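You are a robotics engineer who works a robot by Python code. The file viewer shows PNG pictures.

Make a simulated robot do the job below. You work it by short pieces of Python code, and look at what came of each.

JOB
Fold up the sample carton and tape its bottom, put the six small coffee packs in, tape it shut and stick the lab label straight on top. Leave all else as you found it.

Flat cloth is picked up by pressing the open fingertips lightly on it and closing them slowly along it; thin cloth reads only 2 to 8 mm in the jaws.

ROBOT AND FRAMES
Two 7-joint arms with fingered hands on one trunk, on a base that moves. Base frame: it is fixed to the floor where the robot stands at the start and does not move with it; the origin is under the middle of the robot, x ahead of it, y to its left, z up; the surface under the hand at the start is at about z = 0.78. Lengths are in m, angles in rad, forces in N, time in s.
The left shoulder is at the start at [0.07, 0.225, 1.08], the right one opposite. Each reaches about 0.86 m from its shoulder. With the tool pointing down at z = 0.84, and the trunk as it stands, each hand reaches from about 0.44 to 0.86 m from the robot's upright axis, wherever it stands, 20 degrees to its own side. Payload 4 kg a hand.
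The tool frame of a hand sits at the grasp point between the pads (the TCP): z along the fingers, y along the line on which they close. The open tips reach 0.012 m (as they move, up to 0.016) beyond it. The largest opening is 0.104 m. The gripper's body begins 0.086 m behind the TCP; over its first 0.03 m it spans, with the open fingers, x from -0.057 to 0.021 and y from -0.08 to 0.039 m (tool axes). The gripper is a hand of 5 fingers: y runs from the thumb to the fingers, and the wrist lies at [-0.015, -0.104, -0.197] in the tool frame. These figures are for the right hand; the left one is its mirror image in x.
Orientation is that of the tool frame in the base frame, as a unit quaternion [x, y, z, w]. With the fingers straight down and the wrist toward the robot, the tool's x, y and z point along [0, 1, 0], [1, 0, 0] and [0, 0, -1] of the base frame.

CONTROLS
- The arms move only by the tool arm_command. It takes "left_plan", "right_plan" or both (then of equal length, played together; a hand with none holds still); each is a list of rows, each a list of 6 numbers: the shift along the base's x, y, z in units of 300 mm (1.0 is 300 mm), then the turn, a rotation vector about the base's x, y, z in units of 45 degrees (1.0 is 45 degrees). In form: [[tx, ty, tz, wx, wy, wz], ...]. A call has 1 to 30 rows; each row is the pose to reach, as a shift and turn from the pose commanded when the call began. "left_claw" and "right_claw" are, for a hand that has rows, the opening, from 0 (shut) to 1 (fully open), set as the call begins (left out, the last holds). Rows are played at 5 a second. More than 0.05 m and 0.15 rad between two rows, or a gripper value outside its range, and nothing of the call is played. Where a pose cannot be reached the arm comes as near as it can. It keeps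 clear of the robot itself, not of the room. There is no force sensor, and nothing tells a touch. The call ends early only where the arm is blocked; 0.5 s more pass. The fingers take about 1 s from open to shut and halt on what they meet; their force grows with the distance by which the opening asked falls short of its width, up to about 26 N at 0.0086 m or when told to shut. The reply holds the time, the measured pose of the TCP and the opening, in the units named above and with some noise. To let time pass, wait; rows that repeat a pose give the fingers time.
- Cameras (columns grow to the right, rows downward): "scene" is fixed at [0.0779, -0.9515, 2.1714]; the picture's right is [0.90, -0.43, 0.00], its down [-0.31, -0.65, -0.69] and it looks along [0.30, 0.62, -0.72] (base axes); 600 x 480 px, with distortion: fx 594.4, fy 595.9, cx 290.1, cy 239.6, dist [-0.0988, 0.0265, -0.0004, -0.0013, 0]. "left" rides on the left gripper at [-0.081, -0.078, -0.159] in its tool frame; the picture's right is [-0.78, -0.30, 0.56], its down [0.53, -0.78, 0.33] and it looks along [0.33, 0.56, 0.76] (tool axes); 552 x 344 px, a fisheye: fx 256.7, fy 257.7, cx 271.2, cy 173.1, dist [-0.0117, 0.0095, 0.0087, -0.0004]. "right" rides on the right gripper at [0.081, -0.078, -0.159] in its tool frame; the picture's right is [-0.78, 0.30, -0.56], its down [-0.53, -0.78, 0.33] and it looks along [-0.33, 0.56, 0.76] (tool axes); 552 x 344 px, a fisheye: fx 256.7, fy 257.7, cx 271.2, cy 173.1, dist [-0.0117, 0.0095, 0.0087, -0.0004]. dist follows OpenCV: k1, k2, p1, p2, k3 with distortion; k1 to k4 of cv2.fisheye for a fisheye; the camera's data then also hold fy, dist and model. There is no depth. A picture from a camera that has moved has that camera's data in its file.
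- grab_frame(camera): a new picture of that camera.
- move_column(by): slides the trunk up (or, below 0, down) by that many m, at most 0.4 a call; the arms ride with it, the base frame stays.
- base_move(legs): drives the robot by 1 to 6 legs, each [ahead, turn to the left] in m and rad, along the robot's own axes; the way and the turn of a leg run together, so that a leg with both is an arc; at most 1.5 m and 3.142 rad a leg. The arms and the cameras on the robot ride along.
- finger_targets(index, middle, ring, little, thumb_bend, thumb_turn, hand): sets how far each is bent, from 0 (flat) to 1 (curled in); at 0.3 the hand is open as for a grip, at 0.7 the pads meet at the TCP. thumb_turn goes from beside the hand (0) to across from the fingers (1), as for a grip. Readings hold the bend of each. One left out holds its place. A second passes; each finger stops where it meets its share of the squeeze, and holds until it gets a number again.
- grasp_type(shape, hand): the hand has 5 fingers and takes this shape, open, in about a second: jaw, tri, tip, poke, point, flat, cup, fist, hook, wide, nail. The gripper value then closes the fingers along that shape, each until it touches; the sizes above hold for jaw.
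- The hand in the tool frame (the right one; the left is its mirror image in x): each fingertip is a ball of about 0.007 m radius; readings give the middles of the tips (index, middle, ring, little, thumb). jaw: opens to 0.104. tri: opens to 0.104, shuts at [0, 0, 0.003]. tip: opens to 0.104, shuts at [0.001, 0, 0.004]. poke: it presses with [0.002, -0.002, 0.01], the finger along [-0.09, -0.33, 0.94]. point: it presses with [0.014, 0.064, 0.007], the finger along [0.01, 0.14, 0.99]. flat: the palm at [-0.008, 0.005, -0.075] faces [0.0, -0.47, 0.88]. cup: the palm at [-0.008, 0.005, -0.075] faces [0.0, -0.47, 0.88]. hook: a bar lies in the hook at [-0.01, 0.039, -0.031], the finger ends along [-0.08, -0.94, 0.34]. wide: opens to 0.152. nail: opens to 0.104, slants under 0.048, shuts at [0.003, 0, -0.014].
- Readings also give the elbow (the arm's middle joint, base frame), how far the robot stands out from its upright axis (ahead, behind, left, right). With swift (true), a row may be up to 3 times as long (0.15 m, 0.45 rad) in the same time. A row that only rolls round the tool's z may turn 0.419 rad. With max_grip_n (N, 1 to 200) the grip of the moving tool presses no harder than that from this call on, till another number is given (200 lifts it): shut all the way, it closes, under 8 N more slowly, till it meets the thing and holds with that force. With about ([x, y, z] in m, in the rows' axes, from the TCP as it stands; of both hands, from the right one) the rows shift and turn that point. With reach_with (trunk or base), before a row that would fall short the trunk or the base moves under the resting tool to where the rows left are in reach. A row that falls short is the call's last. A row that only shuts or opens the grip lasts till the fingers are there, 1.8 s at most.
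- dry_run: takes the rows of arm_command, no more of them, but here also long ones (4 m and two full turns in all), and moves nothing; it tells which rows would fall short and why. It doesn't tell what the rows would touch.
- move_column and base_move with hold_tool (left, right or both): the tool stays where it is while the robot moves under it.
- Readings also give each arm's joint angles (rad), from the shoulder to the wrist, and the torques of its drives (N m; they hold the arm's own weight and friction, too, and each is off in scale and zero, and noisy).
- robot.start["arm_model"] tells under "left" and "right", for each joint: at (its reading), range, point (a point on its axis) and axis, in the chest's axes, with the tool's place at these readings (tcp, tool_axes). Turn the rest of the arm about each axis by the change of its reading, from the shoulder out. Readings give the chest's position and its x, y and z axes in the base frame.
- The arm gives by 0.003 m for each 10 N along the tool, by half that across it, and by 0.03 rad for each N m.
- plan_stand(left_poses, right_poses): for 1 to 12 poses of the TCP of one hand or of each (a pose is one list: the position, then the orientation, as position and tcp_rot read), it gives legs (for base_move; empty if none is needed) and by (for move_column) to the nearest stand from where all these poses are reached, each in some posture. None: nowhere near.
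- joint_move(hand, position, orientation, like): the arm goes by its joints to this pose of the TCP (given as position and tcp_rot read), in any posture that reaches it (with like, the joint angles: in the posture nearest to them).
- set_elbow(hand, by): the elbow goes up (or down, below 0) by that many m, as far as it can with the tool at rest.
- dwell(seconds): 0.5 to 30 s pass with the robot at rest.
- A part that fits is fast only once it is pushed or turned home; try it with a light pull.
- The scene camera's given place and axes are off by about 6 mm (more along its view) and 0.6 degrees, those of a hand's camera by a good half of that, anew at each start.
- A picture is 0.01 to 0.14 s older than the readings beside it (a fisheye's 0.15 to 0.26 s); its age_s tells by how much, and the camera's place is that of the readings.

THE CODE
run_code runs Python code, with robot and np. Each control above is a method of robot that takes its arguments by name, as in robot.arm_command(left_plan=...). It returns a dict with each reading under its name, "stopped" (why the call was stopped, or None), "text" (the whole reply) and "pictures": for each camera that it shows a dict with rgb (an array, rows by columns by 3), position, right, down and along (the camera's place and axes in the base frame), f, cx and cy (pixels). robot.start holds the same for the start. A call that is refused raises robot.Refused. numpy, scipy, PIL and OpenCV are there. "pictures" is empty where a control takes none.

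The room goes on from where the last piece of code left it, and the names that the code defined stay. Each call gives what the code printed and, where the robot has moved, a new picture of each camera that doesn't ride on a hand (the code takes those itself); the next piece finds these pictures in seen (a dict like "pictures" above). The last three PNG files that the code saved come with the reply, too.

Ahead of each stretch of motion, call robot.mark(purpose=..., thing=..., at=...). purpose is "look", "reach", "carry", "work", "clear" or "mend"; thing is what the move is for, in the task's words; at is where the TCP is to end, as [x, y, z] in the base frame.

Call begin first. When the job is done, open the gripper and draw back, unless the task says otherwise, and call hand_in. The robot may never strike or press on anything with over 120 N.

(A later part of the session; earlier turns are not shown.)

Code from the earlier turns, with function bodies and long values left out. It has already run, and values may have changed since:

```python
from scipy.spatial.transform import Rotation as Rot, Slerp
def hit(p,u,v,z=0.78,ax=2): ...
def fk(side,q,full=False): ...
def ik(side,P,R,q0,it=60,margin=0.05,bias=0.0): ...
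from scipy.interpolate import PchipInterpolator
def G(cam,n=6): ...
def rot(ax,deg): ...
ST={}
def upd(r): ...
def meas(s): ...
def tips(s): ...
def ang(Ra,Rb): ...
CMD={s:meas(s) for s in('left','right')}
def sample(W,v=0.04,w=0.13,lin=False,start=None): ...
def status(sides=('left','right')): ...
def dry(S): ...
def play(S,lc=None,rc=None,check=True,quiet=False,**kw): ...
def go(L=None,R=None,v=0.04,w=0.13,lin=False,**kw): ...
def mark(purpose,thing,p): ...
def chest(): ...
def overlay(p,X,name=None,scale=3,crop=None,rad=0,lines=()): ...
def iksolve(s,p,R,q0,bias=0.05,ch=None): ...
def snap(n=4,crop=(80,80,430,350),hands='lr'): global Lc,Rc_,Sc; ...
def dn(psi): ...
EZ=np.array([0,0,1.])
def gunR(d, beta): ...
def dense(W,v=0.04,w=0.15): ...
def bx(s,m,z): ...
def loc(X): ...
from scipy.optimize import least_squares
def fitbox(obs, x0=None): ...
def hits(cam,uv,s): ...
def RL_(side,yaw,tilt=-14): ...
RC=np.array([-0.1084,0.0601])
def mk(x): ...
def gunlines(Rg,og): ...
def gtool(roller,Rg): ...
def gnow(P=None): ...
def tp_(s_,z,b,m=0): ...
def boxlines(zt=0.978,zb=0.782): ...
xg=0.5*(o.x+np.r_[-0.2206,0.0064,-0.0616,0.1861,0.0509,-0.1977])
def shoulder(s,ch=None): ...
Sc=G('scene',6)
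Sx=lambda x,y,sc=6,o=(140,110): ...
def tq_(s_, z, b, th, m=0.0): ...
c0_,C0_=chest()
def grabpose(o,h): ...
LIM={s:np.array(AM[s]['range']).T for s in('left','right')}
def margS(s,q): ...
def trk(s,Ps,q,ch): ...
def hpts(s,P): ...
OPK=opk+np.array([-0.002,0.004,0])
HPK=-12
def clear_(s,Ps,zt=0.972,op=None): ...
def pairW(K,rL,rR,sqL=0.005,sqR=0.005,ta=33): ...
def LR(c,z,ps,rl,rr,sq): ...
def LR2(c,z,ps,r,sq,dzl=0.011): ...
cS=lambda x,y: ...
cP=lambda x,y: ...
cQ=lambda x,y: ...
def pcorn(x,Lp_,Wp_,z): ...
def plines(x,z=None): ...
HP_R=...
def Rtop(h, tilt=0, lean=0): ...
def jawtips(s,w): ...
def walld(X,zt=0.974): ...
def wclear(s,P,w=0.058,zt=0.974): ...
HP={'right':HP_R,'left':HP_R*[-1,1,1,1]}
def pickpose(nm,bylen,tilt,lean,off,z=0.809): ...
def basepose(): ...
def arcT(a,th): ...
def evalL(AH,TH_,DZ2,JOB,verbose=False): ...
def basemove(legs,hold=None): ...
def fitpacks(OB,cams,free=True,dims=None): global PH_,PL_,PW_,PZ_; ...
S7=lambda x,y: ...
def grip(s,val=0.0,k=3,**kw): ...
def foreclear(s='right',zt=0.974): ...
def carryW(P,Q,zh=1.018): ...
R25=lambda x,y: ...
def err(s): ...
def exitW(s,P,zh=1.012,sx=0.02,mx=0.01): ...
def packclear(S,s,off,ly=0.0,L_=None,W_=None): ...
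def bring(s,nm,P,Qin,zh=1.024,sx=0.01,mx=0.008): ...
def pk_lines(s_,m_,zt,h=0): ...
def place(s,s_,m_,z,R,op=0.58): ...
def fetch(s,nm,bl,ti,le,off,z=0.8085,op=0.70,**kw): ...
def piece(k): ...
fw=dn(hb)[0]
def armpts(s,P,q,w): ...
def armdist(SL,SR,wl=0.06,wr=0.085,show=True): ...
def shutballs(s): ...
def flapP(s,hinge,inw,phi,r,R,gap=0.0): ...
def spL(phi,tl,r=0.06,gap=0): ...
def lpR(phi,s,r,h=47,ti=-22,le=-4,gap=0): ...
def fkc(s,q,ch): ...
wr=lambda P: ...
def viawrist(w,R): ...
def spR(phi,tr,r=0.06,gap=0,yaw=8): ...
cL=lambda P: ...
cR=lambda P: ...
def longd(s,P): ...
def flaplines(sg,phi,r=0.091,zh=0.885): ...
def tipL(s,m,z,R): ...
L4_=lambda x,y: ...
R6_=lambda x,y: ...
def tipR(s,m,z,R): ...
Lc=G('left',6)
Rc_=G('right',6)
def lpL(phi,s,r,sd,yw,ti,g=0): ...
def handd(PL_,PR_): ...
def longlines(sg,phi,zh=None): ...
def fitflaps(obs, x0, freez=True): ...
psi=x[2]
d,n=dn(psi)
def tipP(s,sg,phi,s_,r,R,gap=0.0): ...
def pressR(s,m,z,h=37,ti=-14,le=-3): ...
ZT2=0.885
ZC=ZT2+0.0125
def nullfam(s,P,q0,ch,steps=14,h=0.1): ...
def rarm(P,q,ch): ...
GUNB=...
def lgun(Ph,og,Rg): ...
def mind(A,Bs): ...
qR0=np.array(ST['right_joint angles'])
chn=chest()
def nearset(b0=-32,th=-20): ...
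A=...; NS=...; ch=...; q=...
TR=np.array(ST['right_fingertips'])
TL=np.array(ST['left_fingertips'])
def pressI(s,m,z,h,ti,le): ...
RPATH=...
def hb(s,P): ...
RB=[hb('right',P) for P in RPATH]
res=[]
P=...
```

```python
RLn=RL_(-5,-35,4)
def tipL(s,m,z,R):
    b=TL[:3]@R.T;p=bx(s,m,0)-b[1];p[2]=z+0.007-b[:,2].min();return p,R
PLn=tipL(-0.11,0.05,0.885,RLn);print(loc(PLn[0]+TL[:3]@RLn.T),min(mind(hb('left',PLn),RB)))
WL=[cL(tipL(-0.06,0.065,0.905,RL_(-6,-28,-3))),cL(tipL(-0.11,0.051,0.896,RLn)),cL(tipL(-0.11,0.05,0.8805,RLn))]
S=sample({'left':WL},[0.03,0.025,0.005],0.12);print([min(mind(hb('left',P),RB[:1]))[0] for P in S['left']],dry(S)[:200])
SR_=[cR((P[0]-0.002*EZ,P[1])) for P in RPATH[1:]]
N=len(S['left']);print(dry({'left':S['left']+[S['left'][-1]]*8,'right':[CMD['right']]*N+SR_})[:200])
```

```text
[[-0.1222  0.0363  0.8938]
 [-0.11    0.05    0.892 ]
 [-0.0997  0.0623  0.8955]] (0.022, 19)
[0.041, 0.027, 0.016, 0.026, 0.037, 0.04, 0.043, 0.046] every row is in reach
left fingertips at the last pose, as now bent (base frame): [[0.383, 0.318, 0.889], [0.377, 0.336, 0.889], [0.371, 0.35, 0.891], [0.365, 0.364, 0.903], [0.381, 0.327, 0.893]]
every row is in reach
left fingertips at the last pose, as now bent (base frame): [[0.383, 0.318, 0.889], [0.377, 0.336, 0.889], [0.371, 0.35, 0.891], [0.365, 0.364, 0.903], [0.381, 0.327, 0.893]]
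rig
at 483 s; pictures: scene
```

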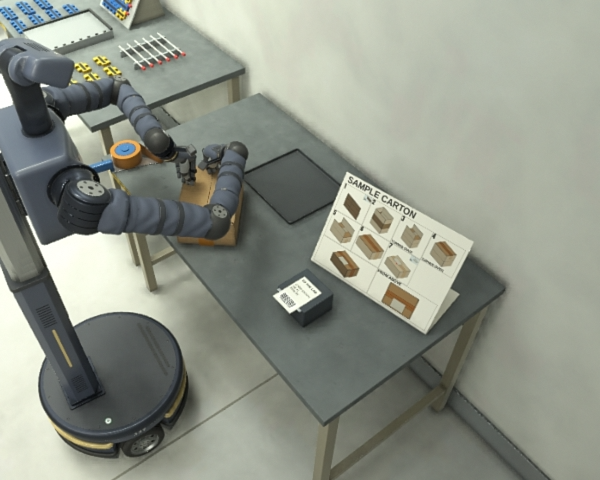

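```python
mark('work','long top flaps: hold them nearer the middle, out of the gun\'s way',RPATH[-1][0])
play(S);print(loc(tips('left'))[:3])
pR,RRc=CMD['right']
go(R=[(pR+0.006*EZ,RRc)]+SR_,v=[0.006]+[0.014]*8,w=0.06)
status(['left']);print(loc(tips('right')))
snap()
fl=[(bx(0.133,0,0.885),bx(-0.133,0,0.885))]+boxlines(0.884)[:12:3]
overlay(Rc_,tips('right')[:3], 'r.png',2.2,lines=fl,rad=0.007);overlay(Lc,tips('right')[:3], 'l.png',2.2,lines=fl,rad=0.007);
```

```text
left p [0.436  0.2418 0.8956] err mm [-5.1 -3.4  5.4] rot [-0.7 -0.   0.7] w 0.0 q [ 1.32 -0.01 -1.9   1.99  0.69 -1.94  2.41] elb [0.47 0.49 1.14]
[[-0.1226  0.0362  0.8937]
 [-0.1113  0.0491  0.8923]
 [-0.1004  0.0626  0.895 ]]
right p [0.507  0.2786 0.8964] err mm [-8.9  3.6  3.5] rot [ 0.2 -0.8 -0.1] w 0.0 q [ 0.89  0.52 -1.13  1.45  2.03 -1.2  -1.3 ] elb [ 0.33 -0.07  1.05]
left p [0.4362 0.2418 0.8954] err mm [-4.9 -3.4  5.2] rot [-0.6  0.1  0.7] w 0.0 q [ 1.32 -0.02 -1.9   1.99  0.69 -1.94  2.41] elb [0.47 0.49 1.14]
[[-0.0516  0.0103  0.8966]
 [-0.0418 -0.0008  0.8949]
 [-0.0218 -0.0012  0.8957]
 [-0.0092 -0.0134  0.9066]
 [-0.0329  0.0215  0.9125]]
at 488 s; pictures: scene, s.png, r.png, l.png
```

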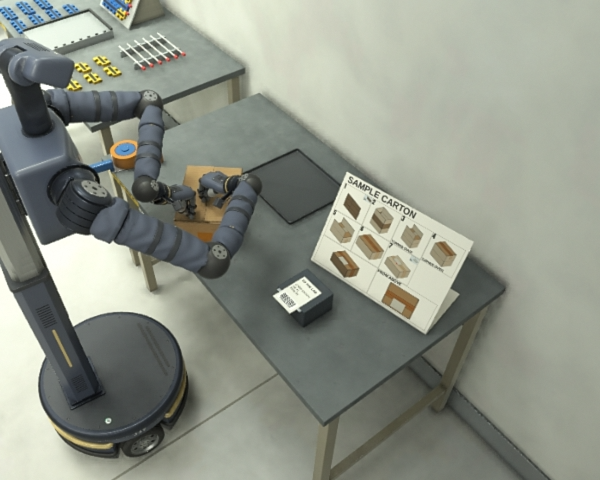

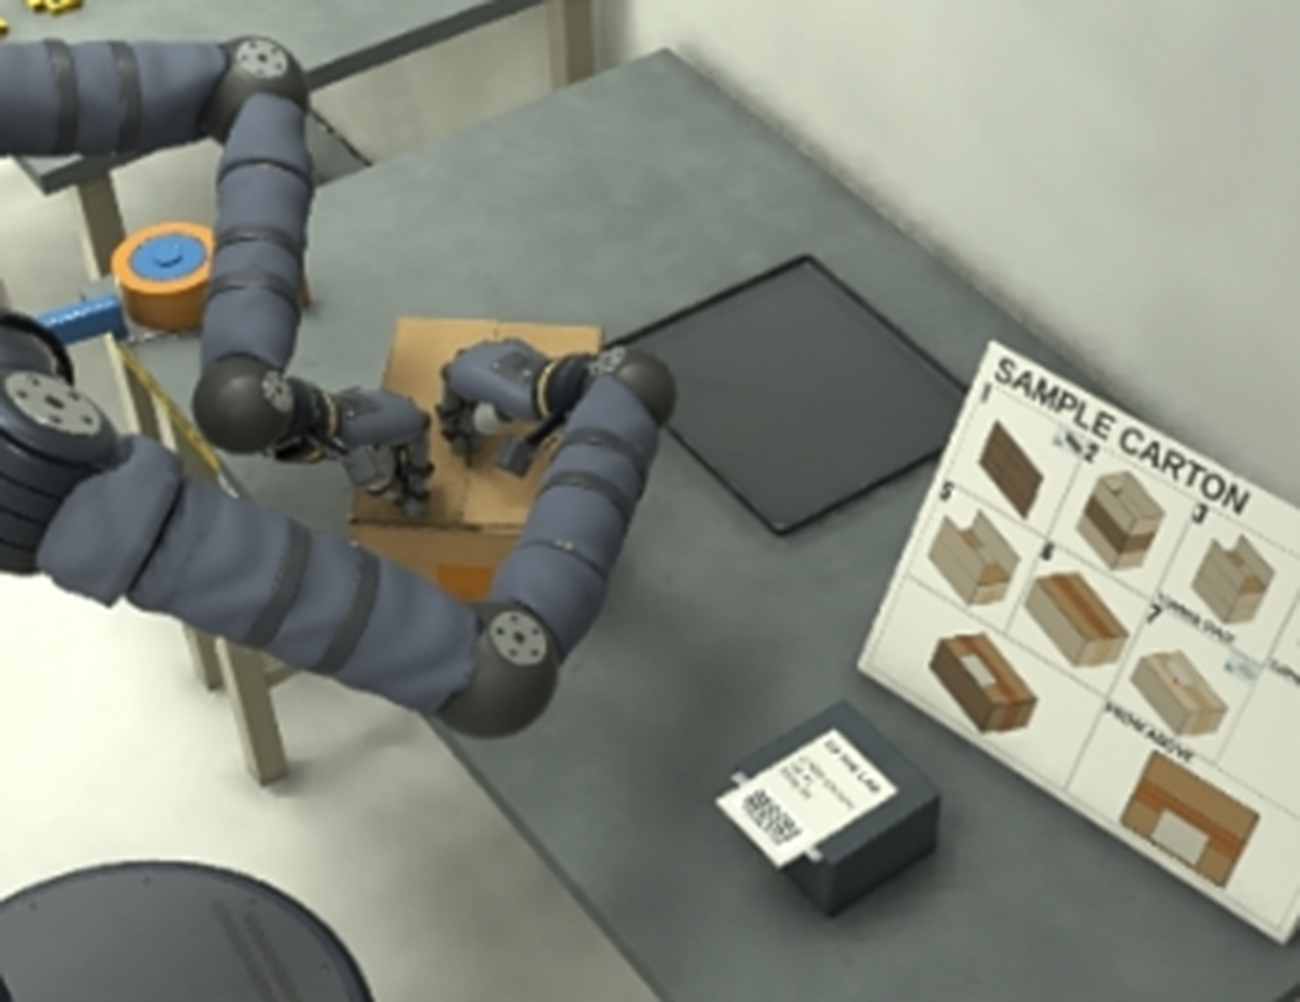

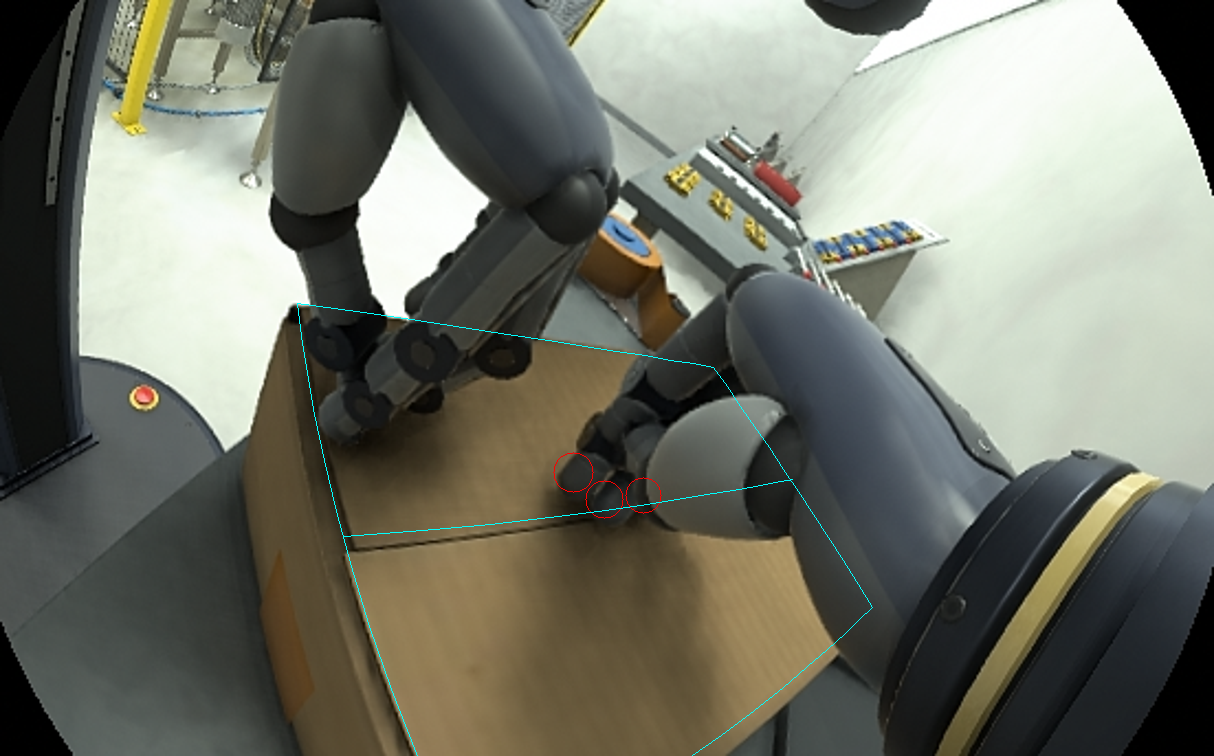

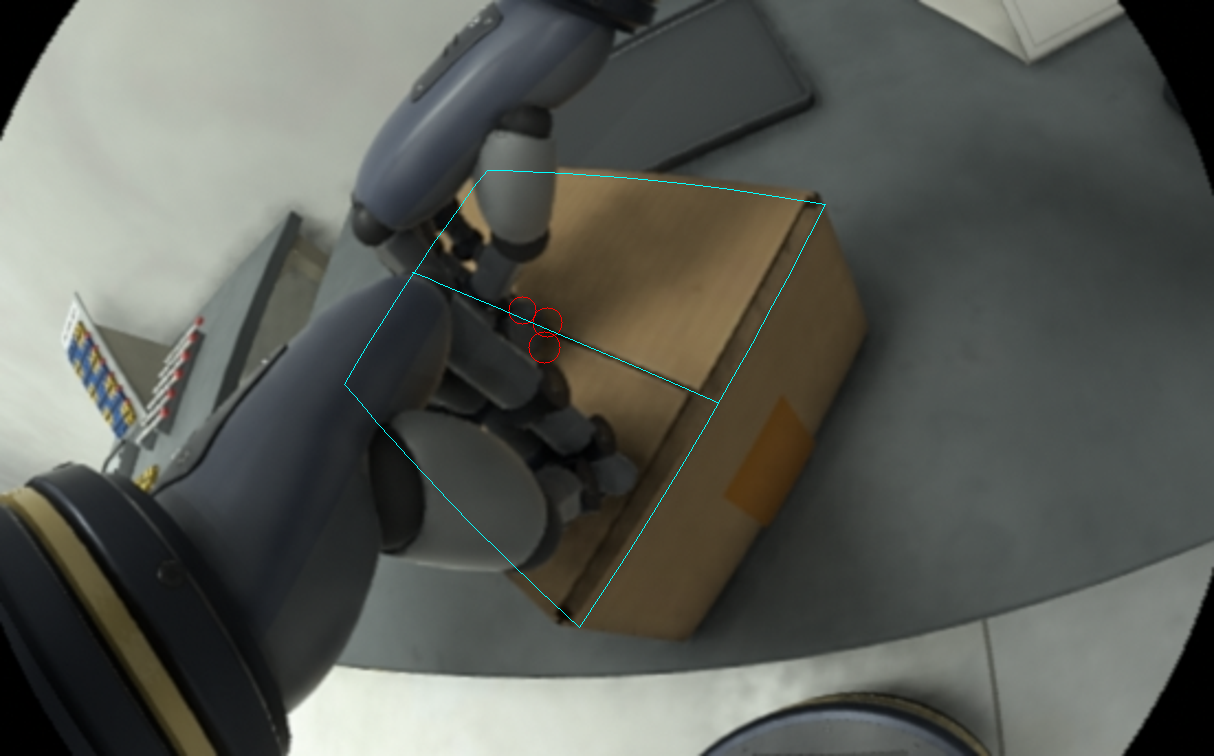

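```python
pR,RRc=CMD['right'];pL,RLc=CMD['left']
go(R=[(pR-0.008*n,RRc),(pR-0.0085*n-0.0085*EZ,RRc)],v=0.004,lin=True)
print(loc(tips('right'))[:3])
mark('clear','left long flap',pL+0.03*n+0.03*EZ)
go(L=[(pL+0.010*EZ+0.001*n,RLc),(pL+0.024*EZ+0.02*n,RLc)],v=[0.005,0.012])
status(['right']);print(loc(tips('right'))[:3])
snap(n=8)
overlay(Rc_,tips('right')[:3], 'r.png',4,(90,110,400,344),lines=fl,rad=0.007);overlay(Lc,tips('right')[:3], 'l.png',4,(150,50,450,310),lines=fl,rad=0.007);overlay(Sc,[], 's.png',10,(160,150,270,260),lines=fl);
```

```text
right p [0.5149 0.2727 0.8933] err mm [-7.5  3.2  8.9] rot [ 0.4 -0.9  0.1] w 0.0 q [ 0.89  0.51 -1.13  1.4   2.04 -1.23 -1.34] elb [ 0.33 -0.07  1.05]
[[-0.051   0.0004  0.8935]
 [-0.0406 -0.0108  0.8927]
 [-0.0212 -0.011   0.8927]]
left p [0.4213 0.2544 0.9161] err mm [-4.4 -3.6  1.9] rot [-0.8  0.1  0.8] w 0.0 q [ 1.36 -0.   -1.89  2.09  0.75 -1.99  2.47] elb [0.47 0.49 1.16]
right p [0.515  0.2727 0.8933] err mm [-7.4  3.2  8.9] rot [ 0.4 -0.8  0.1] w 0.0 q [ 0.9   0.52 -1.14  1.4   2.05 -1.22 -1.34] elb [ 0.34 -0.07  1.05]
[[-0.051   0.0004  0.8935]
 [-0.0405 -0.0108  0.8927]
 [-0.0211 -0.0111  0.8926]]
at 491 s; pictures: scene, r.png, l.png, s.png
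```

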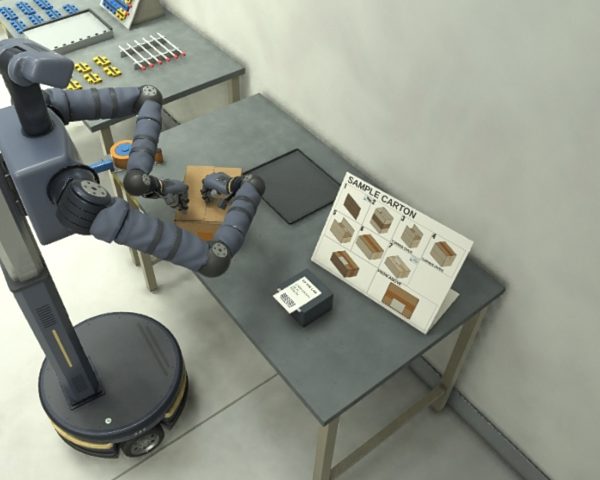

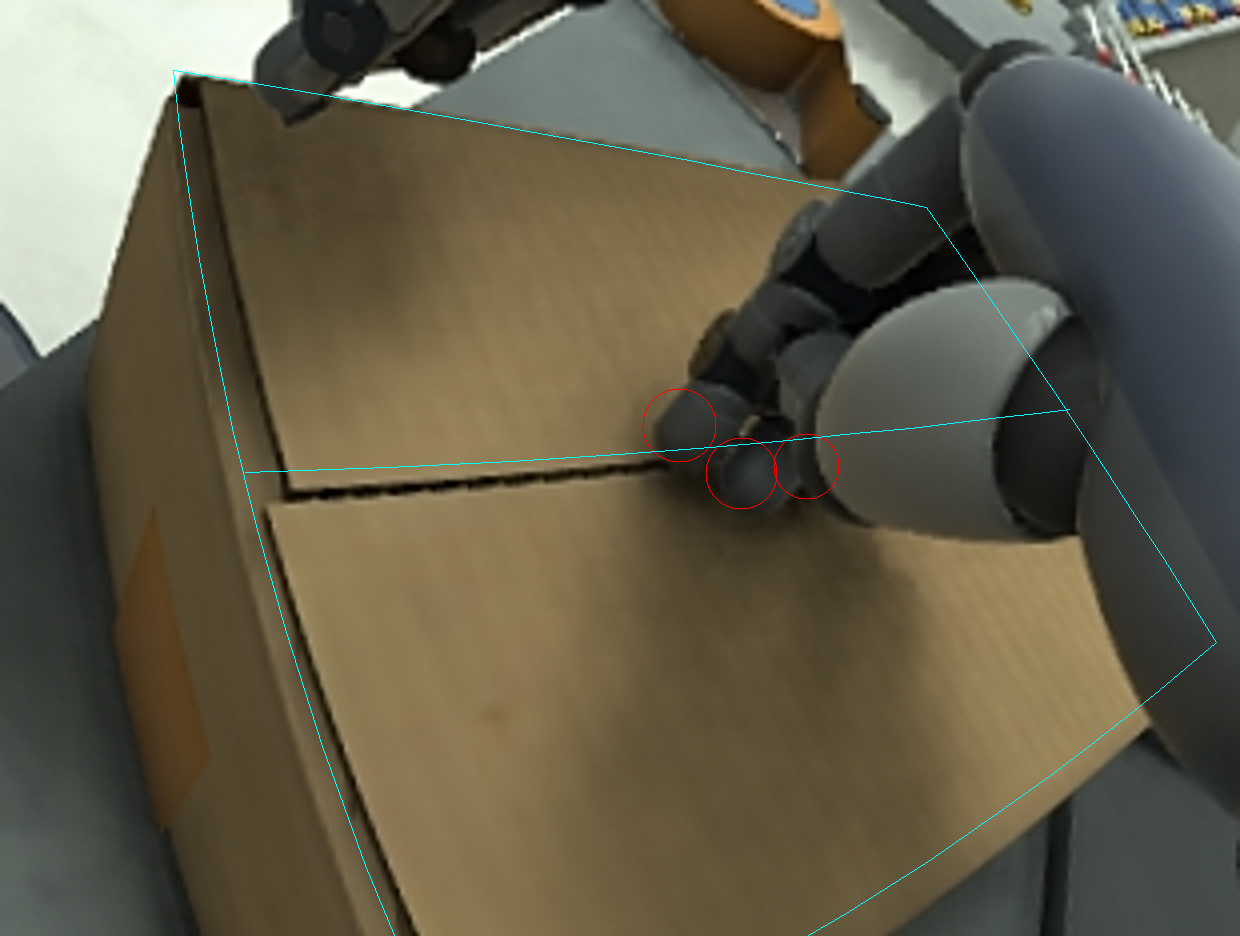

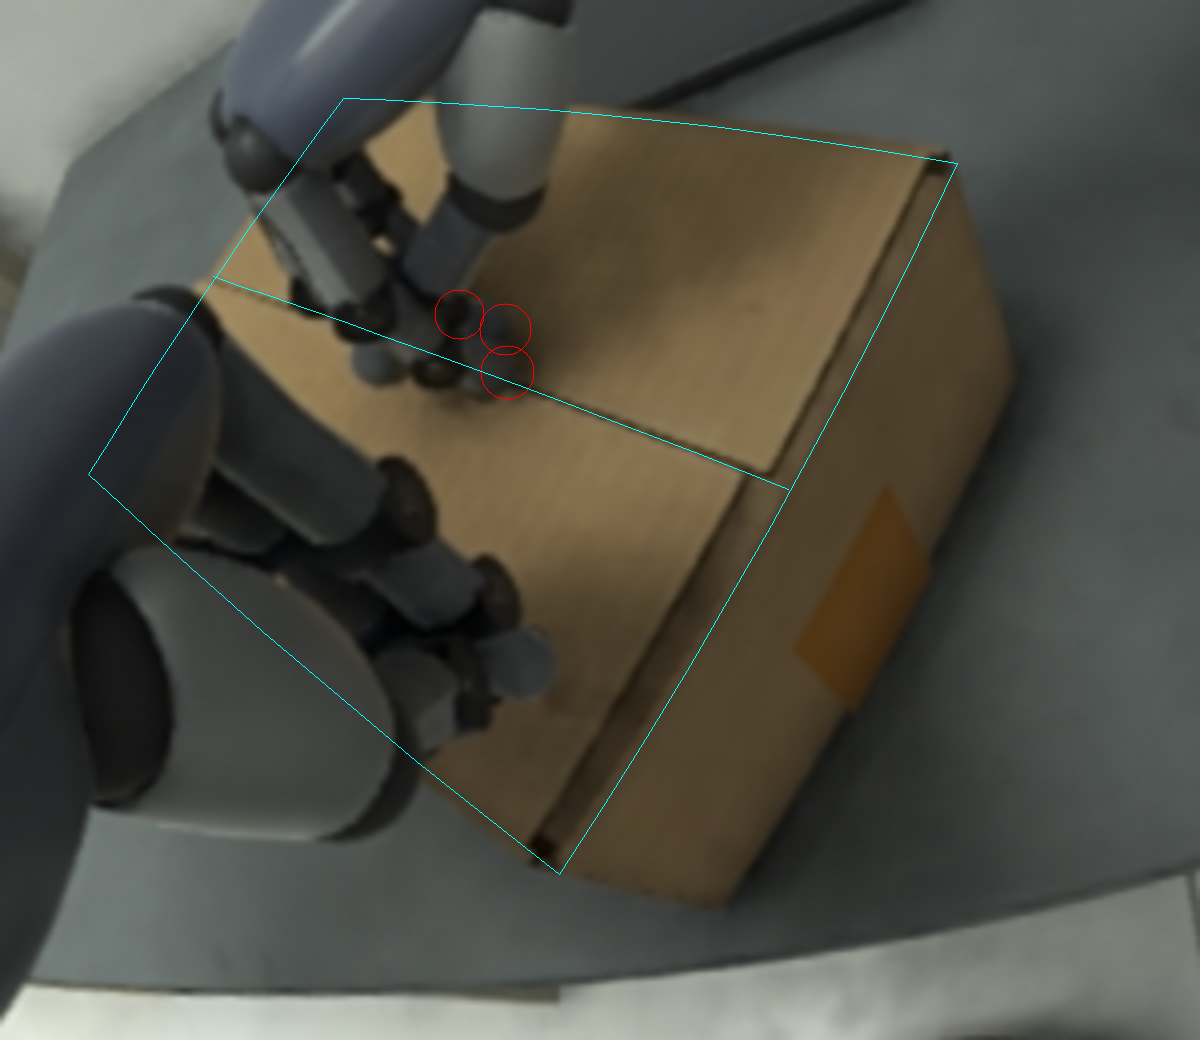

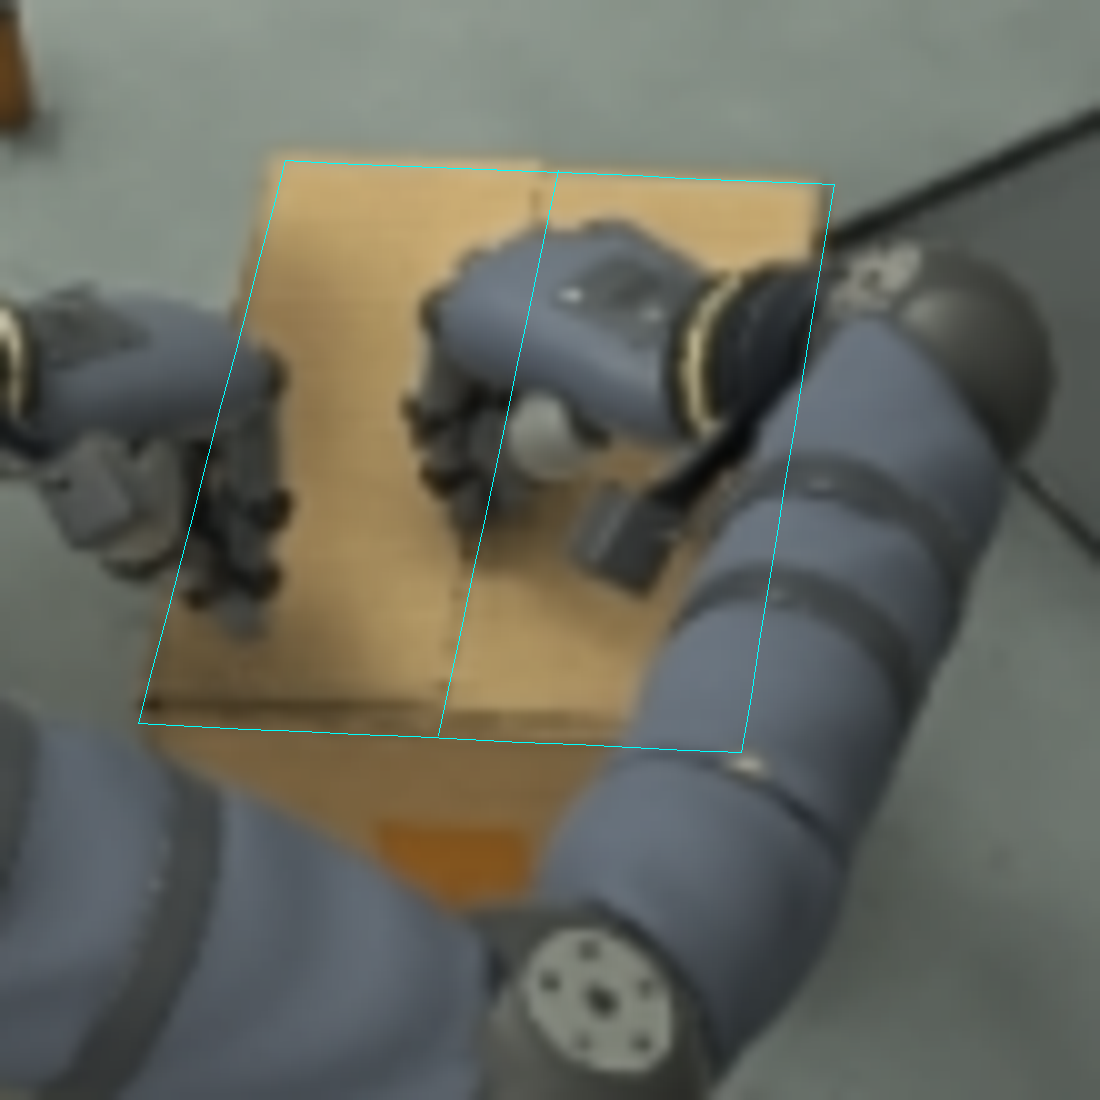

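```python
A4=lambda x,y:Sx(x,y,4,(150,50));B4=lambda x,y:Sx(x,y,4,(90,110))
x=fitbox([(Lc,A4(545,865),(-0.131,0.091,0.883)),(Lc,A4(950,160),(-0.131,-0.091,0.883)),(Lc,A4(722,908),(-0.133,0.0925,0.783)),(Lc,A4(1017,378),(-0.133,-0.0925,0.783)),(Lc,A4(207,287),(0.133,0,0.885)),(Lc,A4(758,478),(-0.127,0,0.885)),(Rc_,B4(178,80),(-0.131,0.091,0.883)),(Rc_,B4(280,502),(-0.127,0,0.885)),(Rc_,B4(86,378),(-0.133,0.0925,0.783))])
bc=np.array([x[0],x[1],0]);psi=x[2];d,n=dn(psi);print(loc(tips('right'))[:3])
print('wall',loc(hit(Lc,*A4(722,908),0.782)),loc(hit(Lc,*A4(1017,378),0.782)),'old tail top',loc(hits(Lc,A4(886,485),-0.133)),loc(hits(Lc,A4(795,650),-0.133)))
NS=nearset(-32);qR0=np.array(ST['right_joint angles']);chn=chest();P=meas('right')
for q in sorted(nullfam('right',P,qR0,chn),key=lambda q:q[0])[::2]:
    A=rarm(P,q,chn);print(A[2].round(2),q.round(1),mind(A,NS))
```

```text
fit [ 0.5451  0.308  50.6433] res mm [3.4 2.7 3.7 0.6 2.5 1.1 1.1 4.4 2.3]
[[-0.0523  0.0002  0.8935]
 [-0.042  -0.0111  0.8927]
 [-0.0226 -0.0116  0.8926]]
wall [-0.1287  0.0931  0.782 ] [-0.1332 -0.0928  0.782 ] old tail top [-0.133  -0.0238  0.8382] [-0.133   0.0244  0.8404]
[0.29 0.08 0.95] [ 0.5  0.  -0.2  1.4  1.2 -1.9 -1.3] [(-0.043, 12), (-0.044, 12), (-0.044, 11), (-0.047, 11), (-0.044, 12), (-0.016, 12), (-0.003, 13)]
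[0.29 0.03 0.96] [ 0.5  0.2 -0.4  1.4  1.4 -1.7 -1.3] [(-0.014, 12), (-0.029, 12), (-0.038, 12), (-0.023, 12), (-0.013, 12), (0.008, 13), (0.02, 13)]
[ 0.3  -0.02  0.99] [ 0.6  0.3 -0.6  1.4  1.7 -1.5 -1.2] [(0.009, 12), (-0.024, 12), (-0.042, 11), (-0.021, 12), (0.016, 12), (0.026, 21), (0.024, 26)]
[ 0.32 -0.05  1.02] [ 0.8  0.4 -0.9  1.4  1.9 -1.4 -1.3] [(0.025, 21), (-0.004, 11), (-0.023, 11), (-0.015, 11), (0.025, 21), (0.026, 21), (0.024, 26)]
[ 0.33 -0.07  1.05] [ 0.9  0.5 -1.1  1.4  2.1 -1.2 -1.3] [(0.025, 21), (0.007, 11), (0.001, 11), (0.001, 11), (0.025, 21), (0.026, 21), (0.024, 26)]
[ 0.35 -0.09  1.09] [ 1.1  0.6 -1.4  1.4  2.3 -1.1 -1.4] [(0.025, 21), (0.016, 12), (0.026, 12), (0.011, 11), (0.025, 21), (0.026, 21), (0.024, 26)]
[ 0.37 -0.09  1.13] [ 1.2  0.6 -1.7  1.4  2.5 -1.  -1.5] [(0.025, 21), (0.027, 12), (0.048, 12), (0.027, 11), (0.025, 21), (0.026, 21), (0.024, 26)]
[ 0.38 -0.08  1.16] [ 1.4  0.5 -1.9  1.4  2.7 -0.9 -1.7] [(0.025, 21), (0.036, 21), (0.048, 21), (0.034, 21), (0.025, 21), (0.026, 21), (0.024, 26)]
at 491 s; pictures: none, as the robot has not moved
```

```python
mark('work','long top flaps: keep them held, elbow out of the gun\'s way',meas('right')[0])
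r=upd(robot.set_elbow(hand='right',by=0.08));print(r['stopped']);status(['right']);print(loc(tips('right'))[:3])
Rc_=G('right',4);overlay(Rc_,tips('right')[:3], 'r.png',3,(90,0,400,344),lines=[(bx(0.133,0,0.885),bx(-0.133,0,0.885))]+gunlines(rot(EZ,HPK),OPK),rad=0.007)
GB=grabpose(OPK,HPK);p0,R0=CMD['left'];sl=Slerp([0,1],Rot.from_matrix([R0,GB[1]]))
W=[(np.array([0.42,0.32,0.93]),sl(0.05).as_matrix()),(np.array([0.47,0.47,0.915]),sl(0.35).as_matrix()),(np.array([0.46,0.63,0.89]),sl(0.75).as_matrix()),(np.array([0.385,0.712,0.875]),GB[1]),(GB[0]+[0.006,0,0.085],GB[1])]
S=sample({'left':W},0.042,0.13);print(len(S['left']),[np.linalg.norm(wr(P)-shoulder('left')).round(2).item() for P in S['left']])
print(clear_('left',S['left'],0.885,jawtips('left',0.075)).min(0).round(3))
print(dry({'left':S['left']+[(GB[0]+0.04*EZ,GB[1]),GB]})[:400])
qs,E,els=trk('left',dense([CMD['left']]+S['left']+[GB],0.02,0.07),np.array(ST['left_joint angles']),chest());print(E,qs[::6].round(1),qs[-1].round(2))
```

```text
None
right p [0.5151 0.2726 0.8932] err mm [-7.3  3.1  8.8] rot [ 0.4 -0.8  0.1] w 0.0 q [ 1.22  0.56 -1.66  1.4   2.48 -0.99 -1.55] elb [ 0.37 -0.09  1.13]
[[-0.0524  0.0001  0.8934]
 [-0.042  -0.0113  0.8926]
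 [-0.0226 -0.0117  0.8925]]
14 [0.32, 0.3, 0.29, 0.28, 0.28, 0.28, 0.27, 0.27, 0.28, 0.28, 0.28, 0.27, 0.26, 0.26]
[0.017 0.086 0.056 0.032]
every row is in reach
left fingertips at the last pose, as now bent (base frame): [[0.191, 0.772, 0.761], [0.172, 0.775, 0.761], [0.157, 0.776, 0.764], [0.141, 0.778, 0.776], [0.182, 0.775, 0.765]]
3.377859979430798e-05 [[ 1.4  0.  -1.9  2.1  0.8 -2.   2.5]
 [ 1.5  0.2 -2.   2.3  0.8 -2.   2.6]
 [ 1.4  0.5 -1.9  2.4  0.7 -2.   2.5]
 [ 1.2  0.9 -1.7  2.4  0.6 -2.   2.4]
 [ 0.9  1.1 -1.4  2.4  0.5 -1.9  2.3]
 [ 0.5  1.4 -1.2  2.4  0.6 -1.8  2.4]
 [ 0.3  1.5 -1.2  2.4  0.4 -1.6  2.6]] [ 0.04  1.32 -1.08  2.22  0.27 -1.58  2.63]
at 492 s; pictures: scene, r.png
```

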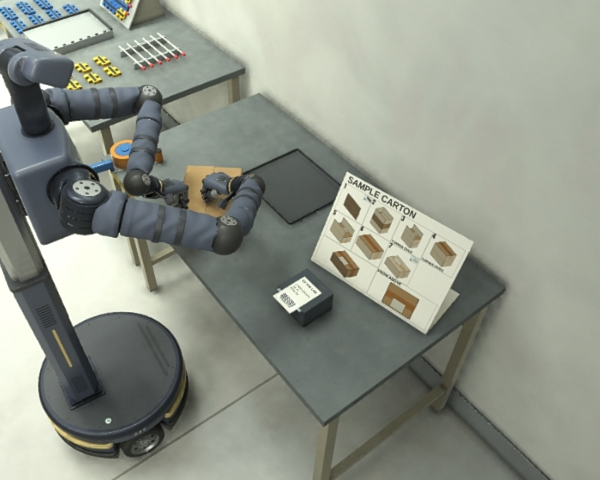

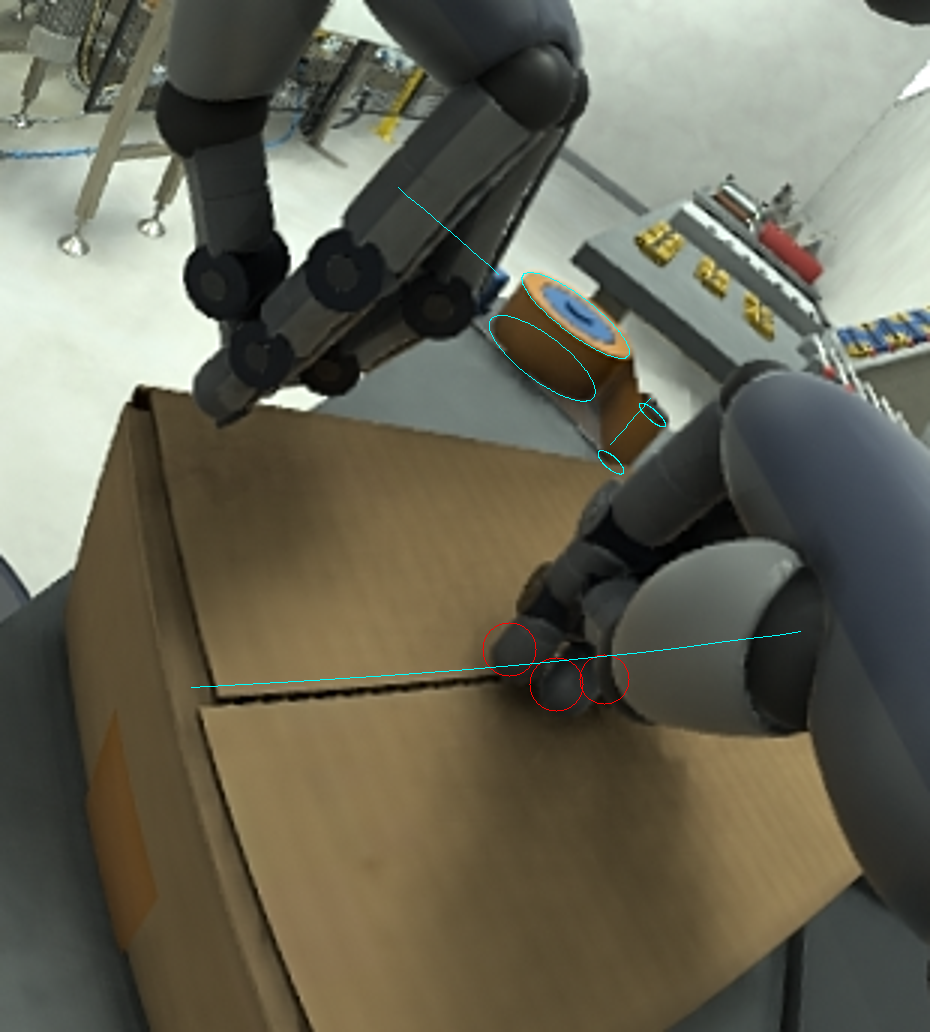

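```python
import time
pt,Rt=np.zeros(3),np.eye(3);Rg,og=mk(xg);TG_R,TG_p=Rg,og
chn=chest();RA=rarm(meas('right'),np.array(ST['right_joint angles']),chn)
HK=[0,1,2,3,4,5,6,7,10];LH=np.r_[HP['left'][HK,:3],[[x,y,z] for x in(-0.008,0.045) for y,z in((0.035,-0.06),(0.02,-0.025),(-0.015,-0.02))]];LHr=np.r_[HP_R[HK,3],[0.013]*6]
def scene_d(X,r,zt=0.885,RA_=None):
    l=(X-bc)@np.array([d,n,EZ]).T;box=np.linalg.norm(np.maximum(np.c_[np.abs(l[:,0])-0.133,np.abs(l[:,1])-0.0925,l[:,2]-zt],0),axis=1)-r
    bd=lambda lo,hi:np.linalg.norm(np.maximum(np.maximum(np.array(lo)-X,X-np.array(hi)),0),axis=1)-r
    tb=bd([0.377,-0.6,0.7],[1.1,0.815,0.782]);nb=bd([0.36,0.86,0],[1.2,2,0.93])
    c=chn[0];body=np.linalg.norm(np.c_[X[:,0]-c[0],(X[:,1]-c[1])*0.85,np.maximum(np.maximum(c[2]-0.3-X[:,2],X[:,2]-c[2]-0.42),0)],axis=1)-0.165-r
    A=RA if RA_ is None else RA_;ra=(np.linalg.norm(X[:,None]-A[0][None],axis=2)-r[:,None]-A[1][None]).min(1)
    return box,tb,nb,body,ra
def state(q,gun=True):
    p,r,pts,ax=fk('left',q,True);P=(chn[0]+chn[1]@p,chn[1]@r);Q=chn[0]+pts@chn[1].T;t=np.linspace(0,1,5)[:,None]
    X=np.r_[P[0]+LH@P[1].T,Q[3]+(Q[5]-Q[3])*t];rr=np.r_[LHr,np.linspace(0.047,0.035,5)];own=9
    if gun:
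        o,Rg=gnow(P);Xg=o+GUNB[:,:3]@Rg.T;arm=np.r_[Q[1]+(Q[3]-Q[1])*t,Q[3]+(Q[5]-Q[3])*t[:4]]
        own=(np.linalg.norm(Xg[:,None]-arm[None],axis=2)-GUNB[:,3][:,None]-0.05).min();X=np.r_[X,Xg];rr=np.r_[rr,GUNB[:,3]]
    return P,X,rr,own
def plan_q(q0,Pend,qe,K=10,marg=0.045,init=None,RA_=None,nfev=25,endfree=2,startfree=1):
    lo,hi=LIM['left'];hi=hi.copy();hi[1]=1.6
    Q0=np.array([q0+(qe-q0)*t for t in np.linspace(0,1,K+1)[1:]]) if init is None else init
    cache={}
    def ev(q):
        k=q.tobytes()
        if k not in cache:
            P,X,rr,own=state(q);cache[k]=(P,np.array([x.min() for x in scene_d(X,rr,RA_=RA_)]+[own]),gnow(P)[0])
        return cache[k]
    def res(x):
        Q=np.r_[[q0],x.reshape(K,7)];E=[ev(q) for q in Q];r=[]
        for i in range(1,K+1):
            r+=list(0.35*(Q[i]-Q[i-1]));r+=list(2.5*(E[i][0][0]-E[i-1][0][0]))+list(2.0*(E[i][2]-E[i-1][2]));r+=list(0.8*Rot.from_matrix(E[i][0][1]@E[i-1][0][1].T).as_rotvec())
            mg=marg if startfree<i<=K-endfree else 0.018
            r+=list(40*np.maximum(mg-E[i][1],0));r+=list(6*np.maximum(np.maximum(lo+0.22-Q[i],Q[i]-hi+0.22),0))
            if i<K: r+=list(0.5*(Q[i+1]-2*Q[i]+Q[i-1]))
        r+=list(100*(E[K][0][0]-Pend[0]))+list(30*Rot.from_matrix(E[K][0][1]@Pend[1].T).as_rotvec())+list(0.5*(Q[K]-qe))
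        return np.array(r)
    t=time.time();o=least_squares(res,Q0.ravel(),max_nfev=nfev,diff_step=1e-4);Q=np.r_[[q0],o.x.reshape(K,7)];E=[ev(q) for q in Q]
    print('cost',round(o.cost,2),'turn',sum(np.degrees(ang(a[0][1],b[0][1])) for a,b in zip(E[:-1],E[1:])).round(),'t',round(time.time()-t))
    for q,e in zip(Q,E): print(q.round(1),'tcp',e[0][0].round(2),'roller',e[2].round(2),e[1].round(3))
    return Q
PLIFT=(GB[0]+[0.015,0,0.055],GB[1]);PT=tp_(-0.165,0.925,-8)
qa,e,a,el=iksolve('left',*PLIFT,qs[-1],bias=0.02);qe,e2,a2,el2=iksolve('left',*PT,[1.39,0.22,-1.53,2.17,0.5,-0.65,-0.83],bias=0.02);print(qa.round(2),e,qe.round(2),e2)
QN=plan_q(qa,PT,qe)
```

```text
[ 0.09  1.43 -1.    2.35  0.4  -1.64  2.59] 9.337290868071852e-06 [ 1.39  0.26 -1.53  2.1   0.53 -0.54 -0.86] 1.5179238366363523e-06
cost 3.06 turn 267.0 t 2
[ 0.1  1.4 -1.   2.3  0.4 -1.6  2.6] tcp [0.35 0.72 0.82] roller [0.57 0.68 0.88] [0.196 0.046 0.061 0.16  0.318 0.092]
[ 0.2  1.4 -1.1  2.3  0.3 -1.5  2.2] tcp [0.39 0.71 0.81] roller [0.58 0.58 0.85] [0.098 0.033 0.088 0.177 0.273 0.093]
[ 0.4  1.4 -1.1  2.3  0.2 -1.4  1.8] tcp [0.44 0.71 0.83] roller [0.57 0.52 0.86] [0.043 0.044 0.087 0.197 0.215 0.098]
[ 0.4  1.4 -1.3  2.4  0.1 -1.1  1.5] tcp [0.42 0.64 0.83] roller [0.43 0.41 0.85] [0.038 0.04  0.147 0.15  0.122 0.115]
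[ 0.6  1.3 -1.2  2.4  0.1 -1.   1.3] tcp [0.51 0.52 0.9 ] roller [0.45 0.31 0.96] [0.039 0.124 0.184 0.151 0.041 0.121]
[ 0.6  1.2 -1.5  2.4  0.1 -1.   0.9] tcp [0.41 0.51 0.82] roller [0.27 0.32 0.84] [0.037 0.04  0.168 0.045 0.115 0.123]
[ 0.8  0.9 -1.4  2.4  0.2 -1.   0.7] tcp [0.48 0.37 0.92] roller [0.29 0.24 0.92] [0.039 0.13  0.134 0.055 0.043 0.129]
[ 1.   0.8 -1.5  2.4  0.2 -1.   0.3] tcp [0.49 0.31 0.97] roller [0.28 0.25 0.9 ] [0.044 0.119 0.152 0.041 0.031 0.133]
[ 1.1  0.5 -1.5  2.3  0.2 -0.9 -0. ] tcp [0.49 0.2  1.03] roller [0.31 0.23 0.89] [0.045 0.095 0.21  0.07  0.047 0.144]
[ 1.3  0.4 -1.5  2.2  0.3 -0.7 -0.4] tcp [0.47 0.13 1.09] roller [0.37 0.21 0.9 ] [0.035 0.097 0.272 0.12  0.054 0.152]
[ 1.4  0.3 -1.6  2.1  0.5 -0.5 -0.8] tcp [0.44 0.08 1.13] roller [0.44 0.18 0.92] [0.038 0.13  0.333 0.129 0.025 0.157]
at 492 s; pictures: none, as the robot has not moved
```

```python
def resample(Q,K): t=np.linspace(0,1,len(Q));return PchipInterpolator(t,Q)(np.linspace(0,1,K+1))[1:]
Pm=gtool([0.53,0.46,0.99],gunR(d,10));qm,e,a,el=iksolve('left',*Pm,[1.3,0.8,-1.4,2.1,0.2,-0.3,-0.3]);print(qm.round(2),e)
Pm2=gtool([0.42,0.31,0.96],gunR(d,15));qm2,e,a,el=iksolve('left',*Pm2,qm);print(qm2.round(2),e)
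init=resample(np.array([qa,(qa*2+qm)/3+[0.3,-0.1,0,-0.2,0,0,0],(qa+2*qm)/3+[0.3,-0.1,0,-0.2,0,0,0],qm,qm2,qe]),20)
QN=plan_q(qa,PT,qe,K=20,marg=0.055,init=init,nfev=60,endfree=5,startfree=2)
```

```text
[ 1.26  1.22 -1.2   1.97 -0.25  0.72  0.22] 3.1791736303798776e-06
[ 1.26  1.   -1.38  2.33 -0.4   0.13  0.29] 1.2126658288361939e-05
cost 0.59 turn 240.0 t 17
[ 0.1  1.4 -1.   2.3  0.4 -1.6  2.6] tcp [0.35 0.72 0.82] roller [0.57 0.68 0.88] [0.196 0.046 0.061 0.16  0.318 0.092]
[ 0.2  1.4 -1.   2.3  0.3 -1.6  2.4] tcp [0.41 0.71 0.82] roller [0.61 0.62 0.89] [0.141 0.043 0.087 0.175 0.287 0.094]
[ 0.3  1.4 -1.1  2.3  0.2 -1.4  2.2] tcp [0.46 0.7  0.83] roller [0.63 0.56 0.91] [0.1   0.051 0.093 0.195 0.25  0.1  ]
[ 0.4  1.4 -1.1  2.2  0.1 -1.3  2. ] tcp [0.51 0.69 0.85] roller [0.64 0.51 0.93] [0.071 0.066 0.105 0.217 0.201 0.109]
[ 0.5  1.4 -1.2  2.1  0.1 -1.1  1.8] tcp [0.56 0.67 0.87] roller [0.63 0.47 0.95] [0.055 0.086 0.112 0.237 0.159 0.12 ]
[ 0.6  1.4 -1.2  2.1  0.1 -0.8  1.6] tcp [0.59 0.65 0.89] roller [0.61 0.43 0.97] [0.055 0.108 0.122 0.251 0.121 0.132]
[ 0.7  1.4 -1.2  2.   0.1 -0.6  1.5] tcp [0.62 0.63 0.91] roller [0.58 0.41 0.98] [0.06  0.13  0.139 0.261 0.093 0.142]
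[ 0.8  1.4 -1.2  2.   0.1 -0.4  1.3] tcp [0.64 0.61 0.94] roller [0.55 0.4  0.98] [0.066 0.151 0.166 0.267 0.079 0.15 ]
[ 0.9  1.3 -1.3  2.   0.1 -0.3  1.1] tcp [0.65 0.58 0.96] roller [0.52 0.39 0.98] [0.068 0.171 0.178 0.27  0.075 0.156]
[ 0.9  1.3 -1.3  1.9  0.1 -0.1  1. ] tcp [0.66 0.55 0.98] roller [0.49 0.39 0.98] [0.067 0.17  0.184 0.244 0.075 0.159]
[ 0.9  1.3 -1.3  1.9  0.1 -0.   0.9] tcp [0.66 0.51 1.01] roller [0.46 0.38 0.98] [0.065 0.168 0.189 0.219 0.075 0.161]
[ 1.   1.2 -1.3  2.   0.   0.   0.8] tcp [0.65 0.47 1.03] roller [0.45 0.38 0.97] [0.064 0.165 0.192 0.198 0.073 0.161]
[ 1.   1.2 -1.3  2.   0.   0.1  0.7] tcp [0.63 0.44 1.06] roller [0.43 0.37 0.97] [0.062 0.162 0.196 0.181 0.063 0.161]
[ 1.1  1.2 -1.3  2.1  0.   0.1  0.6] tcp [0.61 0.4  1.08] roller [0.42 0.35 0.97] [0.06  0.16  0.198 0.167 0.057 0.16 ]
[ 1.2  1.1 -1.4  2.1 -0.   0.1  0.5] tcp [0.59 0.36 1.1 ] roller [0.41 0.34 0.96] [0.057 0.159 0.198 0.156 0.058 0.16 ]
[ 1.2  1.  -1.4  2.2  0.   0.   0.3] tcp [0.57 0.31 1.12] roller [0.4  0.31 0.96] [0.055 0.158 0.202 0.149 0.055 0.16 ]
[ 1.3  0.9 -1.5  2.2  0.  -0.   0.2] tcp [0.54 0.27 1.13] roller [0.41 0.29 0.94] [0.041 0.144 0.21  0.155 0.045 0.16 ]
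[ 1.3  0.8 -1.5  2.2  0.1 -0.1 -0. ] tcp [0.52 0.22 1.13] roller [0.41 0.26 0.93] [0.029 0.132 0.226 0.164 0.036 0.16 ]
[ 1.4  0.6 -1.6  2.2  0.2 -0.3 -0.3] tcp [0.5  0.17 1.13] roller [0.42 0.23 0.92] [0.022 0.125 0.253 0.164 0.043 0.16 ]
[ 1.4  0.4 -1.6  2.2  0.3 -0.4 -0.5] tcp [0.47 0.12 1.13] roller [0.43 0.2  0.92] [0.025 0.124 0.291 0.151 0.04  0.159]
[ 1.4  0.3 -1.6  2.1  0.5 -0.5 -0.8] tcp [0.44 0.08 1.13] roller [0.44 0.18 0.92] [0.038 0.13  0.336 0.129 0.025 0.157]
at 492 s; pictures: none, as the robot has not moved
```

```python
GBc=(GB[0]-np.array([-0.003,-0.003,0.001]),GB[1])
W[-1]=(GBc[0]+[0.004,0,0.085],GB[1])
S=sample({'left':W},0.042,0.13)
mark('reach','tape gun',GB[0]);play(S,lc=0.75)
print(loc(tips('right'))[:3],tips('left').round(3))
snap(crop=(60,110,260,270))
Rg=rot(EZ,HPK)
overlay(Lc,[], 'l.png',2.2,lines=gunlines(Rg,OPK)+[([0.377,0.5,0.782],[0.377,0.815,0.782])]);overlay(Sc,[], 's.png',7,(50,90,250,250),lines=gunlines(Rg,OPK));
```

```text
left p [0.3409 0.7222 0.8459] err mm [-4.  -3.6 -0.6] rot [-0.5 -0.7  0.8] w 0.077 q [ 1.29  1.52 -2.22  2.45  0.45 -1.62  2.71] elb [0.21 0.87 1.21]
[[-0.0511  0.0001  0.8943]
 [-0.0408 -0.0112  0.8935]
 [-0.0214 -0.0117  0.8935]] [[0.356 0.767 0.841]
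 [0.339 0.769 0.841]
 [0.324 0.772 0.846]
 [0.309 0.777 0.859]
 [0.332 0.675 0.843]]
at 495 s; pictures: scene, r.png, l.png, s.png
```

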